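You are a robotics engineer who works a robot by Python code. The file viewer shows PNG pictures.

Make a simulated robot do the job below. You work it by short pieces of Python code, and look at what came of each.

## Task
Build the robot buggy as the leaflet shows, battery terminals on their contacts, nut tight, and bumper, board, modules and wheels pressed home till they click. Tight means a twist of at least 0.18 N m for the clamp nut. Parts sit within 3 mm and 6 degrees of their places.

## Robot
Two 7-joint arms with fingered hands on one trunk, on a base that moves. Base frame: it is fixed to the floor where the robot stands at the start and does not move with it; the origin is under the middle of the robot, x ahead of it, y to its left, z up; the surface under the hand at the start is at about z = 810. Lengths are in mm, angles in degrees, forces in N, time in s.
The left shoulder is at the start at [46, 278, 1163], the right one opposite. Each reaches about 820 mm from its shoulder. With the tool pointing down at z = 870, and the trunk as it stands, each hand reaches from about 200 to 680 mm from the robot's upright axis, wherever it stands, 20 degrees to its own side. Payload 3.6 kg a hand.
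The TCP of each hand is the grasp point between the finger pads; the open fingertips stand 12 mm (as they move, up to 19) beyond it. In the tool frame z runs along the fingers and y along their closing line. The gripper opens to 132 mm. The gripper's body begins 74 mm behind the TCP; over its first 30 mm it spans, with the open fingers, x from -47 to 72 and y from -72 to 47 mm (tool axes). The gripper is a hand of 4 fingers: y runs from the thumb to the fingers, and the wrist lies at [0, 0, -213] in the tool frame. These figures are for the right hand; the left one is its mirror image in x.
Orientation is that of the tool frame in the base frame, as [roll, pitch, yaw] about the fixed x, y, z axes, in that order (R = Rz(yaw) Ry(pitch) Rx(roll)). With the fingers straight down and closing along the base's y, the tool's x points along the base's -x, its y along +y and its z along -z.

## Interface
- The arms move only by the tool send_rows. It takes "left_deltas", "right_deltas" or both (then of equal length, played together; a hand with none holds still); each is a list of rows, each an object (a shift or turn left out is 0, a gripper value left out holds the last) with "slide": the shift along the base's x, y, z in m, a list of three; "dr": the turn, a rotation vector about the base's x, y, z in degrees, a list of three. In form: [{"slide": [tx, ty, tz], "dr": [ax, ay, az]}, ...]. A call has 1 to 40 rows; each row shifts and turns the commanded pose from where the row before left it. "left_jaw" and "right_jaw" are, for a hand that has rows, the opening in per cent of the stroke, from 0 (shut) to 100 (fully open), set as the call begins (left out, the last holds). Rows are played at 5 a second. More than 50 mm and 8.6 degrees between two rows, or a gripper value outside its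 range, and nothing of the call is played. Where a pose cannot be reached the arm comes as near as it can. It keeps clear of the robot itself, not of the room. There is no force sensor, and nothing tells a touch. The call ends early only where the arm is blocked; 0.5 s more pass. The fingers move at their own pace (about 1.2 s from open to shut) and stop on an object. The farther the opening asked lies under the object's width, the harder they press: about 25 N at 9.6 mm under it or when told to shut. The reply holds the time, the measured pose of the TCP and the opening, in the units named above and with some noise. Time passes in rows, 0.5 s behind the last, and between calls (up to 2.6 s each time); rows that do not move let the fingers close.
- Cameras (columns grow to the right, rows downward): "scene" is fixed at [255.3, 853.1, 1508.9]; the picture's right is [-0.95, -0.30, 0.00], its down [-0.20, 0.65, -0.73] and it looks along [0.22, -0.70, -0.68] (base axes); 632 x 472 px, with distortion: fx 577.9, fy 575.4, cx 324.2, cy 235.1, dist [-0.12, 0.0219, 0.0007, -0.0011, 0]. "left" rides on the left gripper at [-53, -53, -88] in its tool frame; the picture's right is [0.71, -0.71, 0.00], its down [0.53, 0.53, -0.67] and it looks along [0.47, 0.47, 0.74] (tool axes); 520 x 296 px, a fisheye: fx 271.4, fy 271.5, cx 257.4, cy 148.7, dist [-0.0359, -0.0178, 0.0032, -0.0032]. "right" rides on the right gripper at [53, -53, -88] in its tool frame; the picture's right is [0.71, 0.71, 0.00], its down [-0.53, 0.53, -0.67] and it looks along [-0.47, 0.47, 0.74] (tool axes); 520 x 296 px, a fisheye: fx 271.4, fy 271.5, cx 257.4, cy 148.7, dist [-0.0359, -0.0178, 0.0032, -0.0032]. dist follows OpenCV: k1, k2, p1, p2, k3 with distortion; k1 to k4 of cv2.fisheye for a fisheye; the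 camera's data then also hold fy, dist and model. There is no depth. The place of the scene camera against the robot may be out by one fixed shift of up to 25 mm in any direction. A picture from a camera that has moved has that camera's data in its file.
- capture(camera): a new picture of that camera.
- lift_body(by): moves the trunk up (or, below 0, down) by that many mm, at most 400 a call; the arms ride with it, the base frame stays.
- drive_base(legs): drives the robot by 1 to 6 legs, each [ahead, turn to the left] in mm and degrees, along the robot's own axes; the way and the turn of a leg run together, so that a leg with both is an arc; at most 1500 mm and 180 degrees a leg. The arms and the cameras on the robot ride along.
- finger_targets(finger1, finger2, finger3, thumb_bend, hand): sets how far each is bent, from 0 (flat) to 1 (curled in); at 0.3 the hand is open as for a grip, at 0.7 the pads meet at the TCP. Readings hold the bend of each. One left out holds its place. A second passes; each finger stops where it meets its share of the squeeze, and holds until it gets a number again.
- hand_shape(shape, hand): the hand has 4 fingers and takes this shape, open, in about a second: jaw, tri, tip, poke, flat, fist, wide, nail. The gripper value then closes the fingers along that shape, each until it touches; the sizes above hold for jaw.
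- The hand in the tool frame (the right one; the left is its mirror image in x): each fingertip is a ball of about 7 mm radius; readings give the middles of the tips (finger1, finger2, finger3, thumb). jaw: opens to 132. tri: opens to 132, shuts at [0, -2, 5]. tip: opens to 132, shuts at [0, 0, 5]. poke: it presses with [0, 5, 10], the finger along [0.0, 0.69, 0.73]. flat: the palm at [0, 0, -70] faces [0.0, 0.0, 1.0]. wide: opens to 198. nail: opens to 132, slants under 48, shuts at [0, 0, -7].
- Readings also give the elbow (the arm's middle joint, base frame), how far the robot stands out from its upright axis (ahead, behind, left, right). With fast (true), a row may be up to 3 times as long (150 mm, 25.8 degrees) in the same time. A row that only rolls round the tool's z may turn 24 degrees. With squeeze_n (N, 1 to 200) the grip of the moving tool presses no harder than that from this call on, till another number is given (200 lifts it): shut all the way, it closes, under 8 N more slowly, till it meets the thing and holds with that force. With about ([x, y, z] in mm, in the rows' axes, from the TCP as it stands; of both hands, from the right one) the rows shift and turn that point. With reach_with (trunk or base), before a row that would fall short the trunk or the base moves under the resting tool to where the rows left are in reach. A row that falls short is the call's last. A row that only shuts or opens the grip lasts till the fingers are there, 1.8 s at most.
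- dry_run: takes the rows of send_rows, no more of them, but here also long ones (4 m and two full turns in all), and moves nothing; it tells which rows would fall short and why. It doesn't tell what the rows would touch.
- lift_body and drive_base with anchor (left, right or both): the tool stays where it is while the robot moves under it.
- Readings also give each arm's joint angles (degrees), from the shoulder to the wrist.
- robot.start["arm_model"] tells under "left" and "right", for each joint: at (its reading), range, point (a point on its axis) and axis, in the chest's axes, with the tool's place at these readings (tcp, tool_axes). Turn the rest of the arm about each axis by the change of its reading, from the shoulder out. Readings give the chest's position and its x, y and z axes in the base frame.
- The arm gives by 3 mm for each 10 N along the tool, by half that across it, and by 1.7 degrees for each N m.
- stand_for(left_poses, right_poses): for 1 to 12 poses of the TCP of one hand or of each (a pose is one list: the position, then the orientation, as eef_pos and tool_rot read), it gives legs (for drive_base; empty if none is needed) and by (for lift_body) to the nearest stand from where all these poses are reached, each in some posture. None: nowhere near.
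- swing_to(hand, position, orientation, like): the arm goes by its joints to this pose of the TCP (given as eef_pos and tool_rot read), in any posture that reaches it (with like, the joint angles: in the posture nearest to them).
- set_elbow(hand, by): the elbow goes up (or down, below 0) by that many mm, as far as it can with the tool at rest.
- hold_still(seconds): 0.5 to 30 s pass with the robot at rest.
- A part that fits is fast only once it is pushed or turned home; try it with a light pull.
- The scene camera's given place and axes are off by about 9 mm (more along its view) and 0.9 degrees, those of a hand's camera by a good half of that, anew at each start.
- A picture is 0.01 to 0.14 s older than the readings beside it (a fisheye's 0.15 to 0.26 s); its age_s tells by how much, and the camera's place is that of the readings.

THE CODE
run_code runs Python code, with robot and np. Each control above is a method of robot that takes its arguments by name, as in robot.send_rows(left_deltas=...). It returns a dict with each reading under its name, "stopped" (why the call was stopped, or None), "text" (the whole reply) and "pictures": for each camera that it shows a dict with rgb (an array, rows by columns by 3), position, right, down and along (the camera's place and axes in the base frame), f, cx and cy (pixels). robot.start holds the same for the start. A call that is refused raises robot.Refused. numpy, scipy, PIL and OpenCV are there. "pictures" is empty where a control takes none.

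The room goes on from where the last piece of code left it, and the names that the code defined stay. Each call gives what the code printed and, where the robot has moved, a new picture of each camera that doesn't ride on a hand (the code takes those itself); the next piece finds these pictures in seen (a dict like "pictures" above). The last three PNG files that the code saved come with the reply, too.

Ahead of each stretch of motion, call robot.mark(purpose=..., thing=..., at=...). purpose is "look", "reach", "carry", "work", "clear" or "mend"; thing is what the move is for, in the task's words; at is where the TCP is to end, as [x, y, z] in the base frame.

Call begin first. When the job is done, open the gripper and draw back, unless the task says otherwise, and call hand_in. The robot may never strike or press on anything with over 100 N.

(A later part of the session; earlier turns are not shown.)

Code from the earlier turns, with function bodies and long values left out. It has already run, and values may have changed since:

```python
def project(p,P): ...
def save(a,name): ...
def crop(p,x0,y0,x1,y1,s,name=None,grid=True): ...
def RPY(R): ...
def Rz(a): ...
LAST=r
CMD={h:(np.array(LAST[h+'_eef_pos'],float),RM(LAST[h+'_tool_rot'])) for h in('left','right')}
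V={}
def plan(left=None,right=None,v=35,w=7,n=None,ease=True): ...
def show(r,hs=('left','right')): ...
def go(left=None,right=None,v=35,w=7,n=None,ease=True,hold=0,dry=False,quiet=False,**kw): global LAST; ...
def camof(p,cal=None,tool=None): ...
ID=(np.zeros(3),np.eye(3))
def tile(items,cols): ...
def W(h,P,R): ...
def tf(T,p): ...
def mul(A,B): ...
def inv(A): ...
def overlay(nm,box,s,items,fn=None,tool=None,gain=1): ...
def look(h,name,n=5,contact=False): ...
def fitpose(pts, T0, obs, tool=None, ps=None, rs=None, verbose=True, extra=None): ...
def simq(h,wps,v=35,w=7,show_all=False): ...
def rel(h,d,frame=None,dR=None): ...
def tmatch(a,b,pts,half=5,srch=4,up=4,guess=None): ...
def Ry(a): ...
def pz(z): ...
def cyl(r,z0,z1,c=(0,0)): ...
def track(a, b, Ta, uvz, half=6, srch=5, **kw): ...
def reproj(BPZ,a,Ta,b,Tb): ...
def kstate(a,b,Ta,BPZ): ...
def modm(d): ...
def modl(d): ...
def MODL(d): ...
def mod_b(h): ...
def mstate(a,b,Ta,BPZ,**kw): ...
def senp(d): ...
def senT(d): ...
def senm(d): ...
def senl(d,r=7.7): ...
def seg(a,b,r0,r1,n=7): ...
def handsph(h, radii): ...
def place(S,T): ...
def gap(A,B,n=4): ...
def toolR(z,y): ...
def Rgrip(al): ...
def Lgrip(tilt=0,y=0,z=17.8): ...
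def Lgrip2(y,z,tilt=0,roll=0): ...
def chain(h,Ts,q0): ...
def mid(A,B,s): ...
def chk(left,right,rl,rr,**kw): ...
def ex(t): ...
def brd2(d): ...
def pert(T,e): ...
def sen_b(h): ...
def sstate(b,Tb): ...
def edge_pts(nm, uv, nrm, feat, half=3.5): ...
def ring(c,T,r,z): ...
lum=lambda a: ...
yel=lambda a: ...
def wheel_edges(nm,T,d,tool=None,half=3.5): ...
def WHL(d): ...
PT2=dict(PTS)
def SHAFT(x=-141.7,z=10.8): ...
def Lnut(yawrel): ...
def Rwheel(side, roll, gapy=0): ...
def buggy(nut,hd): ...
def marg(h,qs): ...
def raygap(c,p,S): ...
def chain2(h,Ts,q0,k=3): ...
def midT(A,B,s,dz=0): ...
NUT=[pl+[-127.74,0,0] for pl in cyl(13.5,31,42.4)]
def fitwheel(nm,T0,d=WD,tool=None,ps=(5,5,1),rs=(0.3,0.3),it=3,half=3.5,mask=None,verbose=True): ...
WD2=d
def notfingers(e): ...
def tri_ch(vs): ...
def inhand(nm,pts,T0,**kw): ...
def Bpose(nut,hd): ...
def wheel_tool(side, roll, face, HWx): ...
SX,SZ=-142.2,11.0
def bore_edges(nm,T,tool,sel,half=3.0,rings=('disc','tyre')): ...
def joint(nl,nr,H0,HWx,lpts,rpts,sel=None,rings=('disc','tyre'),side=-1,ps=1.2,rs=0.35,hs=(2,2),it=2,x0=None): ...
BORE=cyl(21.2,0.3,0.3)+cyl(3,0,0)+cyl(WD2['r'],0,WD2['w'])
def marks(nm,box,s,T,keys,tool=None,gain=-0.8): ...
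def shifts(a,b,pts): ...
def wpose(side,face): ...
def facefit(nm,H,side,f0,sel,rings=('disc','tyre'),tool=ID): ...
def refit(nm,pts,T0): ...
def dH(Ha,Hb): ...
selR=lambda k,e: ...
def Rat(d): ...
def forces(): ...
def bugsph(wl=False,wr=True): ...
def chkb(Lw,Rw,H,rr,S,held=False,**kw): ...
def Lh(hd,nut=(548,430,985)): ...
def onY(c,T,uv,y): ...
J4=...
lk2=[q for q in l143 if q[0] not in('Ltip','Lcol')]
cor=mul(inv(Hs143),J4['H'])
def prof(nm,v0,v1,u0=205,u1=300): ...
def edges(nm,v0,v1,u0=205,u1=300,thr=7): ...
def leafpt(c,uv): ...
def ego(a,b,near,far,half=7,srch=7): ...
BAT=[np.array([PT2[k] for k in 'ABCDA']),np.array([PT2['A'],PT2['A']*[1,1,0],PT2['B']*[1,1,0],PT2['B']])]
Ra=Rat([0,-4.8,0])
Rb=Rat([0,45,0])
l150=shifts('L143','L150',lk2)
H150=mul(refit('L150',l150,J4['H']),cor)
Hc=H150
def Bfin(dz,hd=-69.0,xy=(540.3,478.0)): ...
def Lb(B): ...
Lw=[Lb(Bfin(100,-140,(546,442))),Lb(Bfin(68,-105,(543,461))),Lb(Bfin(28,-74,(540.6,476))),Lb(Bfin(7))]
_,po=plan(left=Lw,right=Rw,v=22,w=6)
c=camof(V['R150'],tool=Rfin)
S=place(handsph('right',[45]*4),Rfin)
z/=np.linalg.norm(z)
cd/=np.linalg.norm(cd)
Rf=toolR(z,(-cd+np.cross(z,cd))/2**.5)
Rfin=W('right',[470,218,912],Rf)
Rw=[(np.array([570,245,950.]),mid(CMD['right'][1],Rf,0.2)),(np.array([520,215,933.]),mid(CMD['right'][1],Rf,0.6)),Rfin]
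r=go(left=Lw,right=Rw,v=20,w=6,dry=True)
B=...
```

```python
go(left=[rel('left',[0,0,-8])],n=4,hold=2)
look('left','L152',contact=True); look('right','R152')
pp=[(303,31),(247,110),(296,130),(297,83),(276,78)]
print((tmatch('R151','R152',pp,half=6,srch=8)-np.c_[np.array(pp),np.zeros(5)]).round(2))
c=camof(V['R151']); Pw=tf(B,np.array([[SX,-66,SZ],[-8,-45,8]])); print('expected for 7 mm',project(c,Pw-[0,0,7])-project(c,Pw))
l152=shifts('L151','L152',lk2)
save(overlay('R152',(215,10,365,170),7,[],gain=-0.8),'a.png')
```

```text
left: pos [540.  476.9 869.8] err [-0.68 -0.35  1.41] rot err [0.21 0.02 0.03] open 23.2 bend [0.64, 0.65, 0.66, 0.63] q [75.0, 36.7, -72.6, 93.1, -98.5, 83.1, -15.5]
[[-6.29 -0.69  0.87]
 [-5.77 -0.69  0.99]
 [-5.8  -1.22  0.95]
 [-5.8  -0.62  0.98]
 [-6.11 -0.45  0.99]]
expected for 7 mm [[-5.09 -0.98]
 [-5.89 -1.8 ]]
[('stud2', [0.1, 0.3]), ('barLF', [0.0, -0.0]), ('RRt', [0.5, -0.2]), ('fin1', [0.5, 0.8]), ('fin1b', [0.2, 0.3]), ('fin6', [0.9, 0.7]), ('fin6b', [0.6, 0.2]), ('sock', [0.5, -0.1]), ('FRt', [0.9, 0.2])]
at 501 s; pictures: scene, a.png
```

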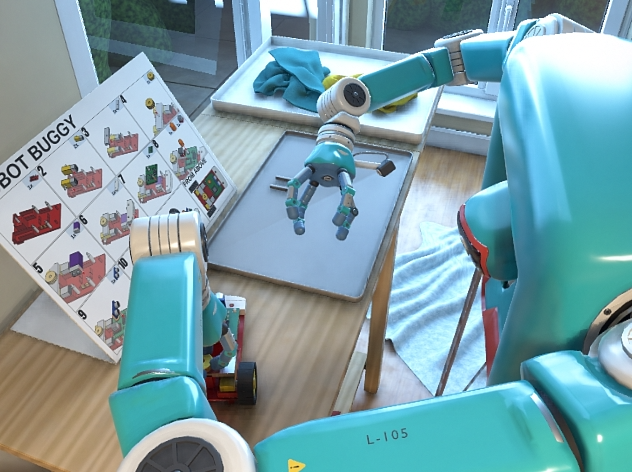

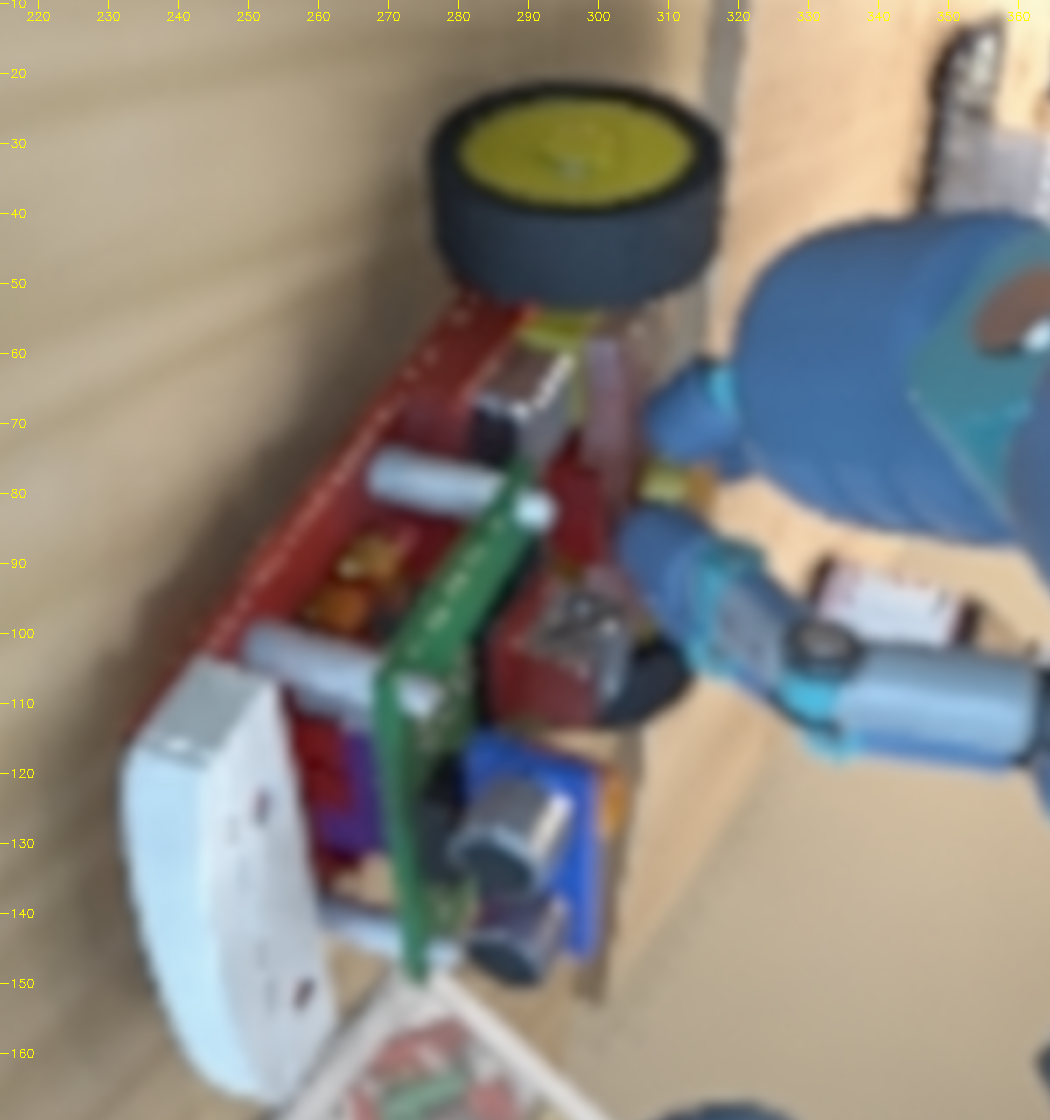

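```python
Lup=rel('left',[-12,22,110])
robot.mark(purpose='clear',thing='finished buggy',at=Lup[0].tolist())
go(left=[rel('left',[0,0,-0.8])],n=1,hold=2,left_jaw=30)
look('right','R153')
print((tmatch('R152','R153',[(297,31),(241,110),(290,130),(291,83),(270,78)],half=6,srch=6)).round(2))
if LAST['left_opening']>34:
    go(left=[rel('left',[-1,2,40])],n=4,quiet=True)
    go(left=[Lup],v=25,hold=2,left_jaw=100)
look('left','L154',n=8); look('right','R154',n=8); look('scene','S100')
print((tmatch('R153','R154',[(297,31),(241,110),(290,130),(291,83),(270,78)],half=6,srch=6)).round(2))
save(tile([crop(V['L154'],0,0,520,296,3,grid=False),crop(V['R154'],0,0,520,296,3,grid=False)],1),'b.png')
save(overlay('R154',(215,10,365,170),7,[],gain=-0.8),'a.png')
```

```text
left: pos [539.7 475.8 870.7] err [-0.98 -1.45  3.11] rot err [0.19 0.11 0.03] open 40.2 bend [0.58, 0.58, 0.58, 0.58] q [75.0, 36.7, -72.7, 93.0, -98.5, 83.0, -15.6]
[[296.46  31.02   0.87]
 [240.99 110.04   0.99]
 [289.87 130.09   0.99]
 [290.86  82.97   0.99]
 [269.71  78.28   0.99]]
left: pos [527.5 497.8 980.6] err [-1.18 -1.45  2.21] rot err [0.21 0.02 0.03] open 131.5 bend [0.3, 0.3, 0.3, 0.3] q [82.8, 44.5, -65.6, 99.3, -88.0, 92.2, -14.6]
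[[297.1   30.97   0.97]
 [240.99 110.02   1.  ]
 [289.96 130.04   1.  ]
 [290.8   83.08   0.99]
 [270.06  77.99   1.  ]]
at 505 s; pictures: scene, b.png, a.png
```

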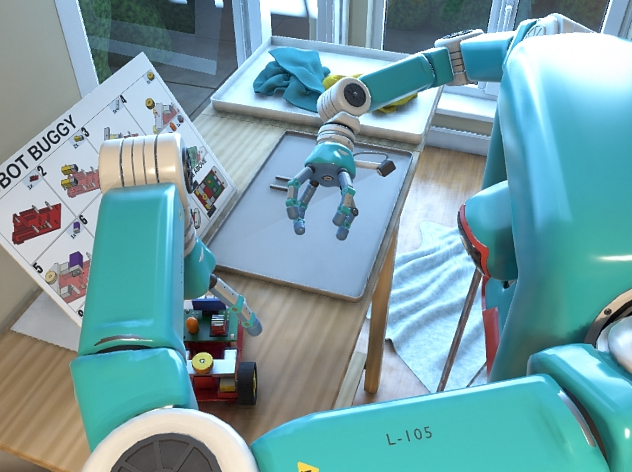

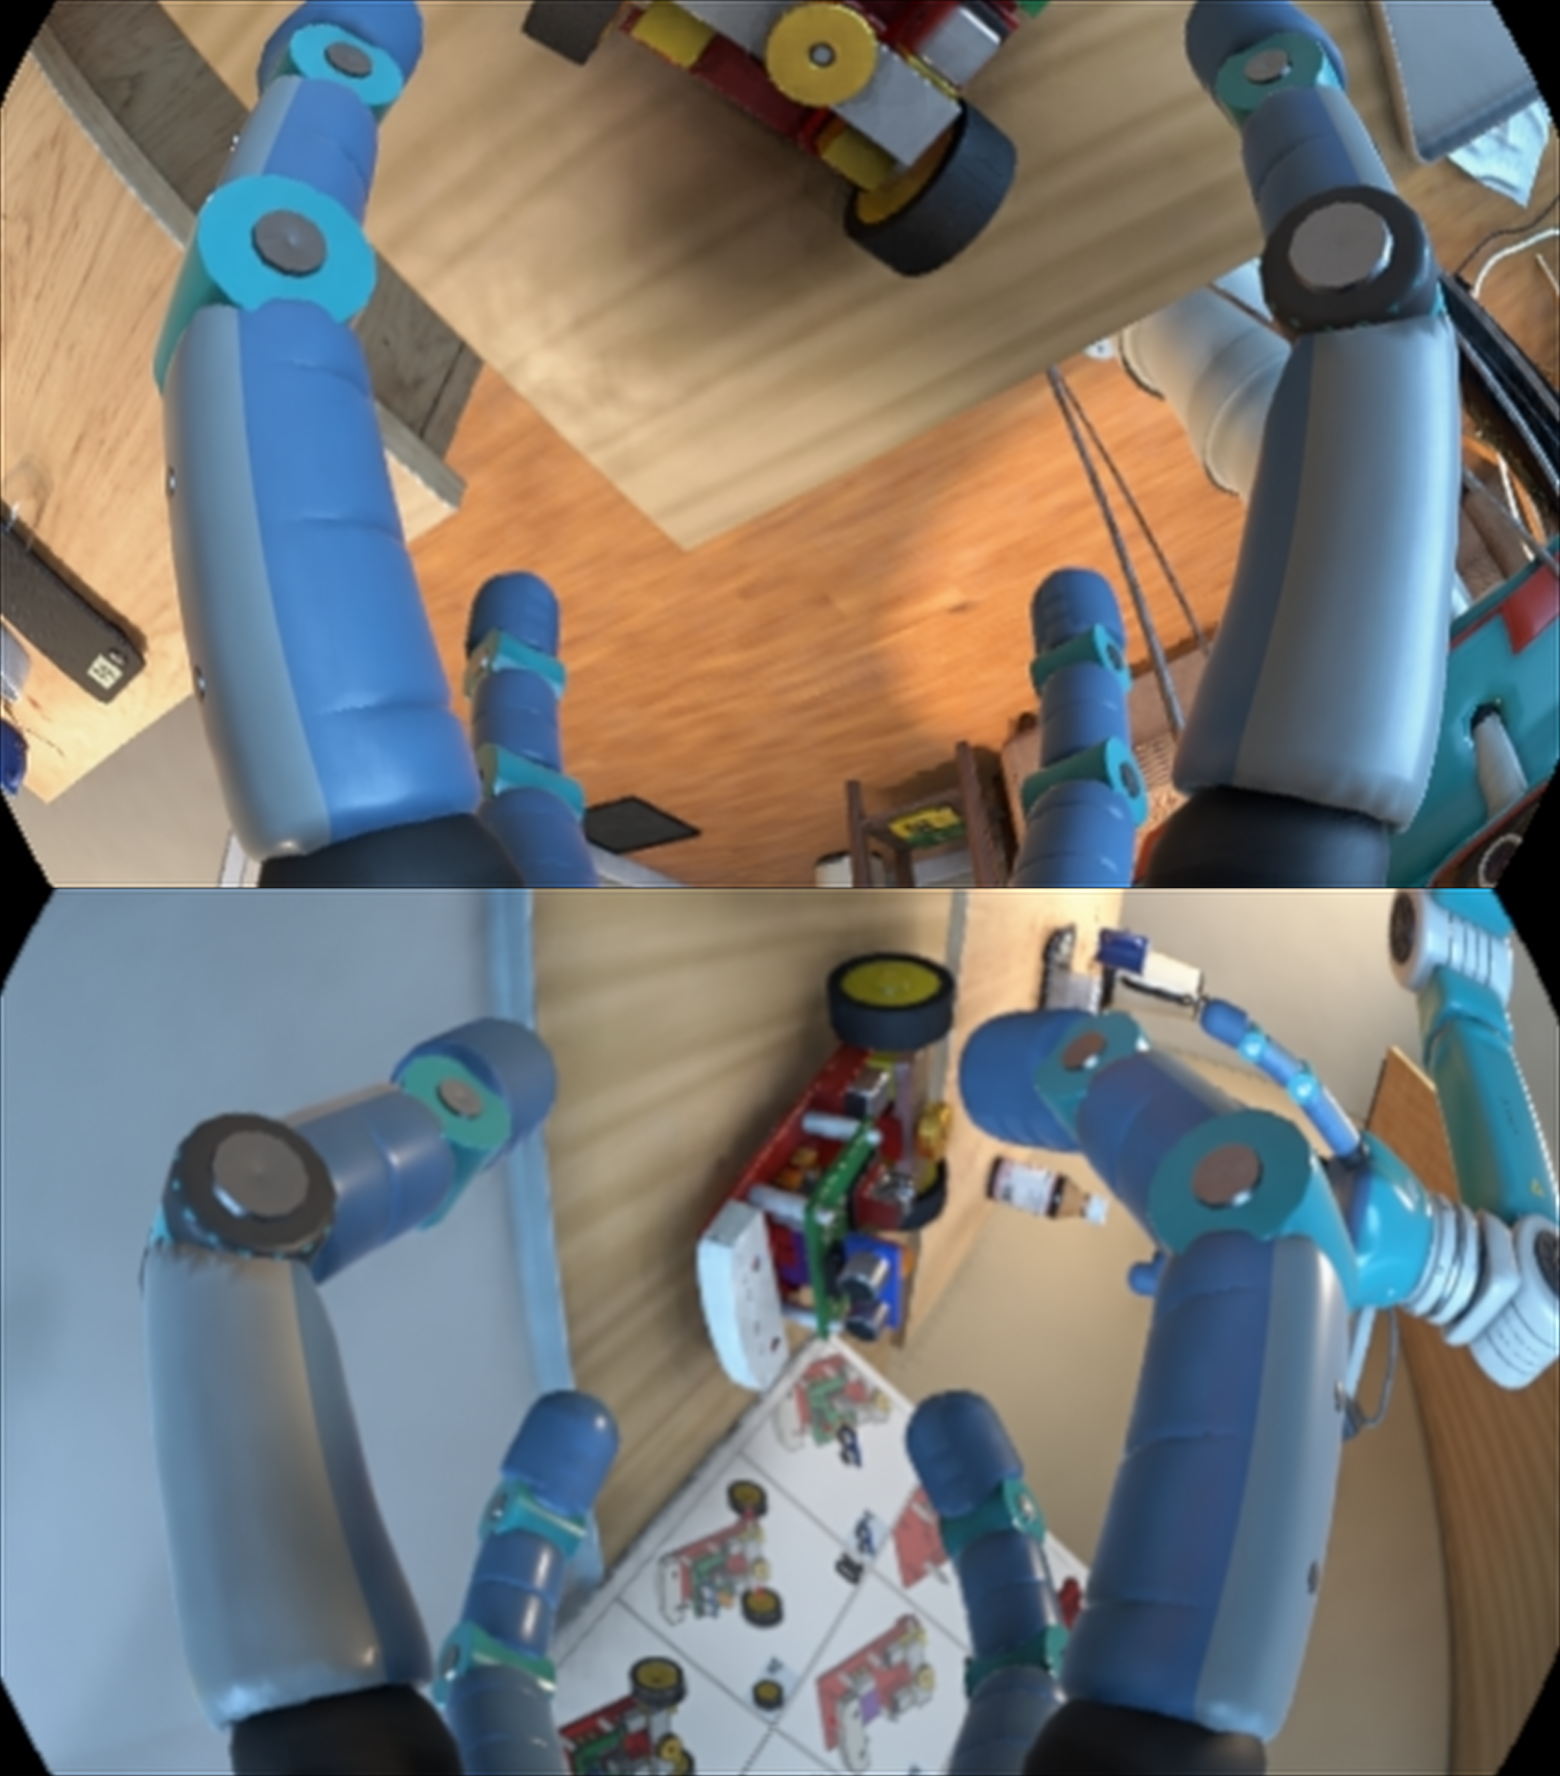

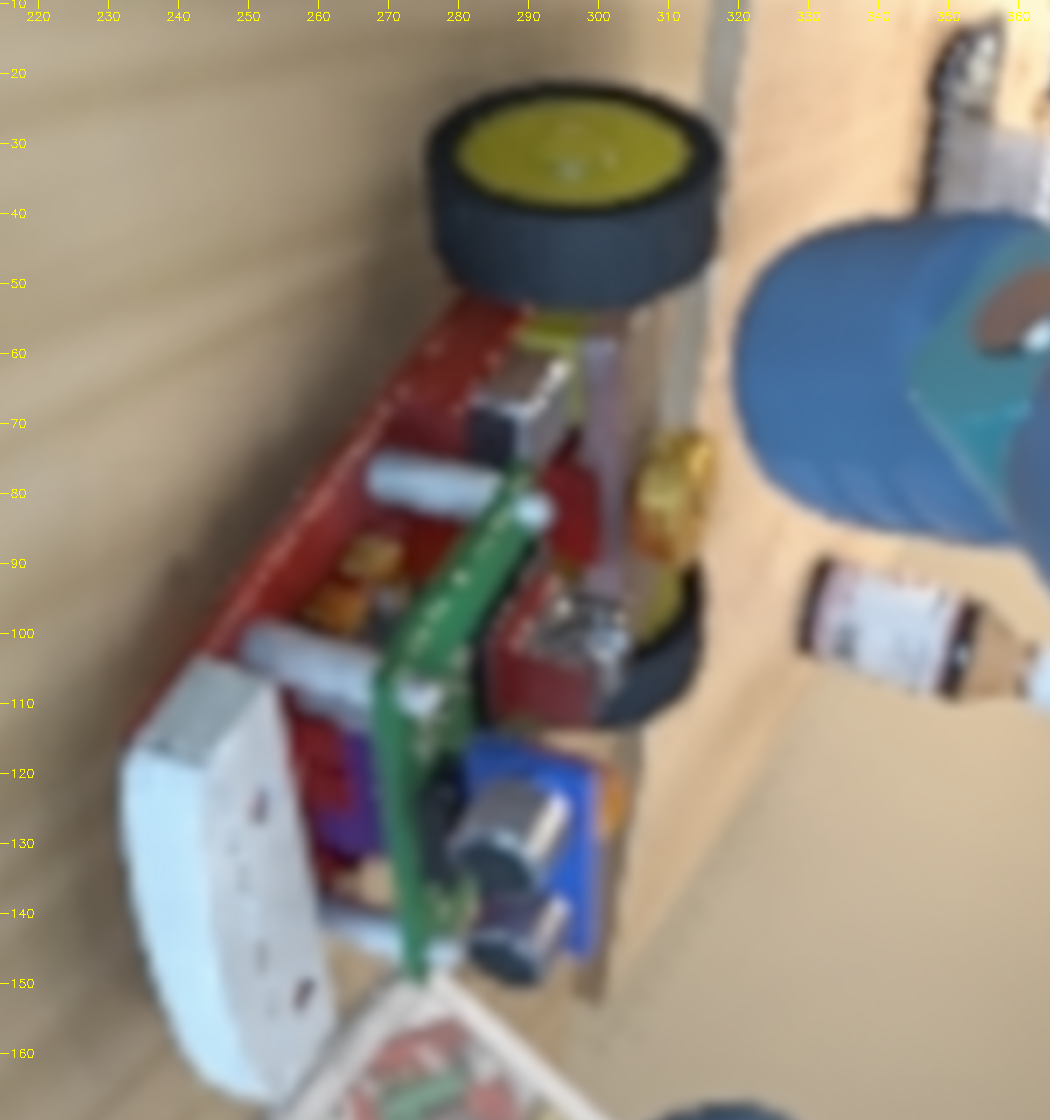

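```python
look('scene','S100',n=10)
Bf=Bfin(0)
o=[('R154','RRt',(290.7,82.6)),('R154','FRt',(274,109.2)),('R154',np.array([-26.2,-39.5,28.3]),(269.8,107.5),1.2),('R154',np.array([-26.2,39.5,28.3]),(274.5,150),1),('R154',np.array([SX,-46.4-WD2['w'],SZ]),(296.6,31.2)),('R154','uhr',(251.8,124.7)),('R154','uhl',(258,151.5))]
Bf=fitpose(PT2,Bf,o,ps=(3,3,2),rs=(0.5,0.5,1)); print(Bf[0],RPY(Bf[1]))
BAT2=BAT+[np.array([PT2['B'],PT2['C'],PT2['C']*[1,1,0],PT2['B']*[1,1,0]])]
save(tile([overlay('R154',(240,70,310,155),11,[(Bf,BAT2)],gain=-0.6),overlay('R154',(240,70,310,155),11,[],gain=-0.6)],2),'a.png')
s0=robot.start['pictures']['scene']['rgb']
save(tile([crop({'rgb':s0},0,0,460,472,2,grid=False),crop(V['S100'],0,0,460,472,2,grid=False)],2),'b.png')
oL=[('L154','stud2',(274,18)),('L154','barRF',(320.7,36)),('L154','motR',(291.3,63.5),1)]
BL=fitpose(PT2,Bfin(0),oL,ps=(3,3,1),rs=(0.3,0.3,1))
save(tile([overlay('L154',(165,0,350,100),5,[(mul(BL,wpose(1,46.4)),BORE),(mul(BL,wpose(-1,46.4)),BORE),(BL,NUT)],gain=-0.7),overlay('S100',(170,285,281,345),8.334,[],gain=-0.8)[:500,:925]],2),'c.png')
```

```text
d [ 0.54 -1.13 -1.51 -0.02 -0.13  0.52] +- [1.06 1.66 0.83 0.42 0.39 0.55]
res [('RRt', [1.3, 0.3]), ('FRt', [0.7, -0.1]), (2, [-0.7, 0.8]), (3, [0.3, 0.4]), (4, [-0.6, -0.0]), ('uhr', [-0.3, -0.4]), ('uhl', [-0.4, -0.2])]
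[586.3  358.44 823.05] [  0.11   1.09 -68.48]
d [-0.52 -0.51  0.03 -0.03  0.01  0.03] +- [1.29 0.8  0.96 0.3  0.29 0.61]
res [('stud2', [0.2, 0.1]), ('barRF', [-0.1, -0.6]), ('motR', [-0.4, 0.8])]
at 505 s; pictures: a.png, b.png, c.png
```

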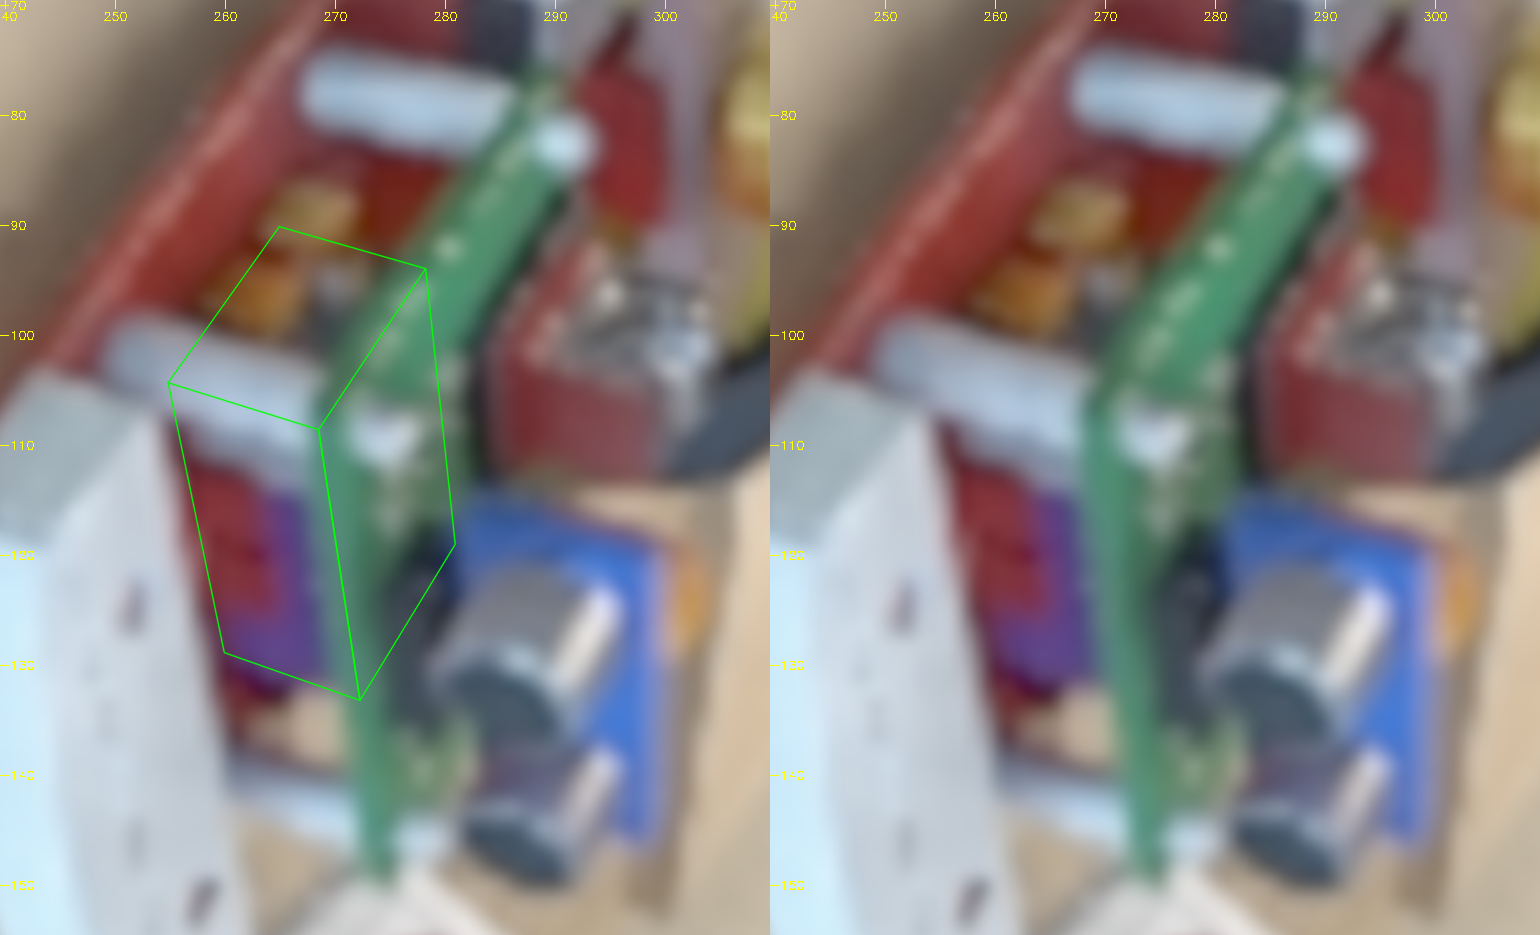

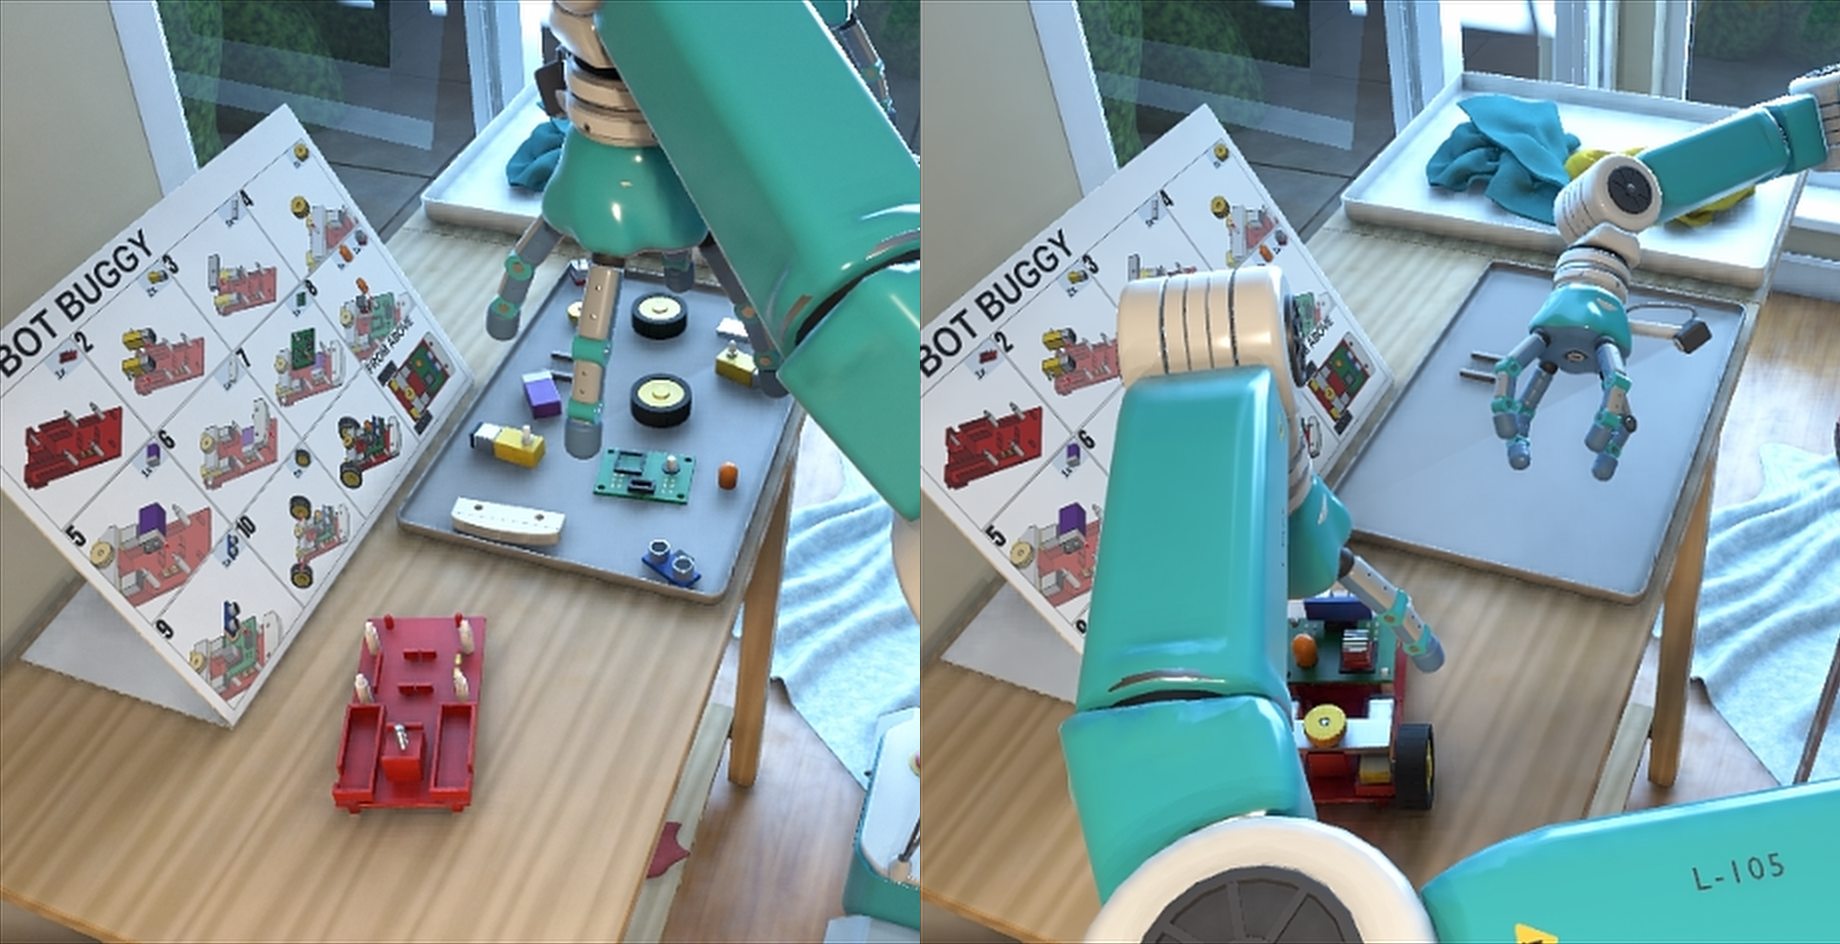

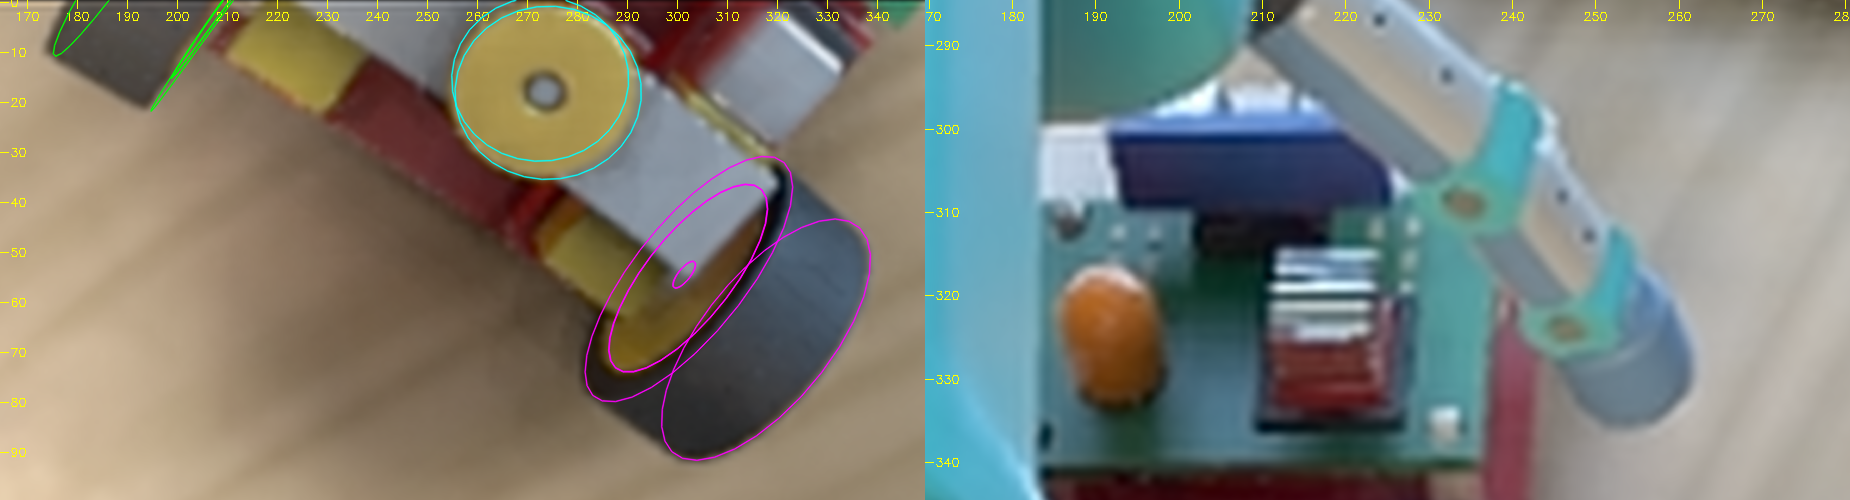

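Request:
hand_in()

```text
Handed in.
```

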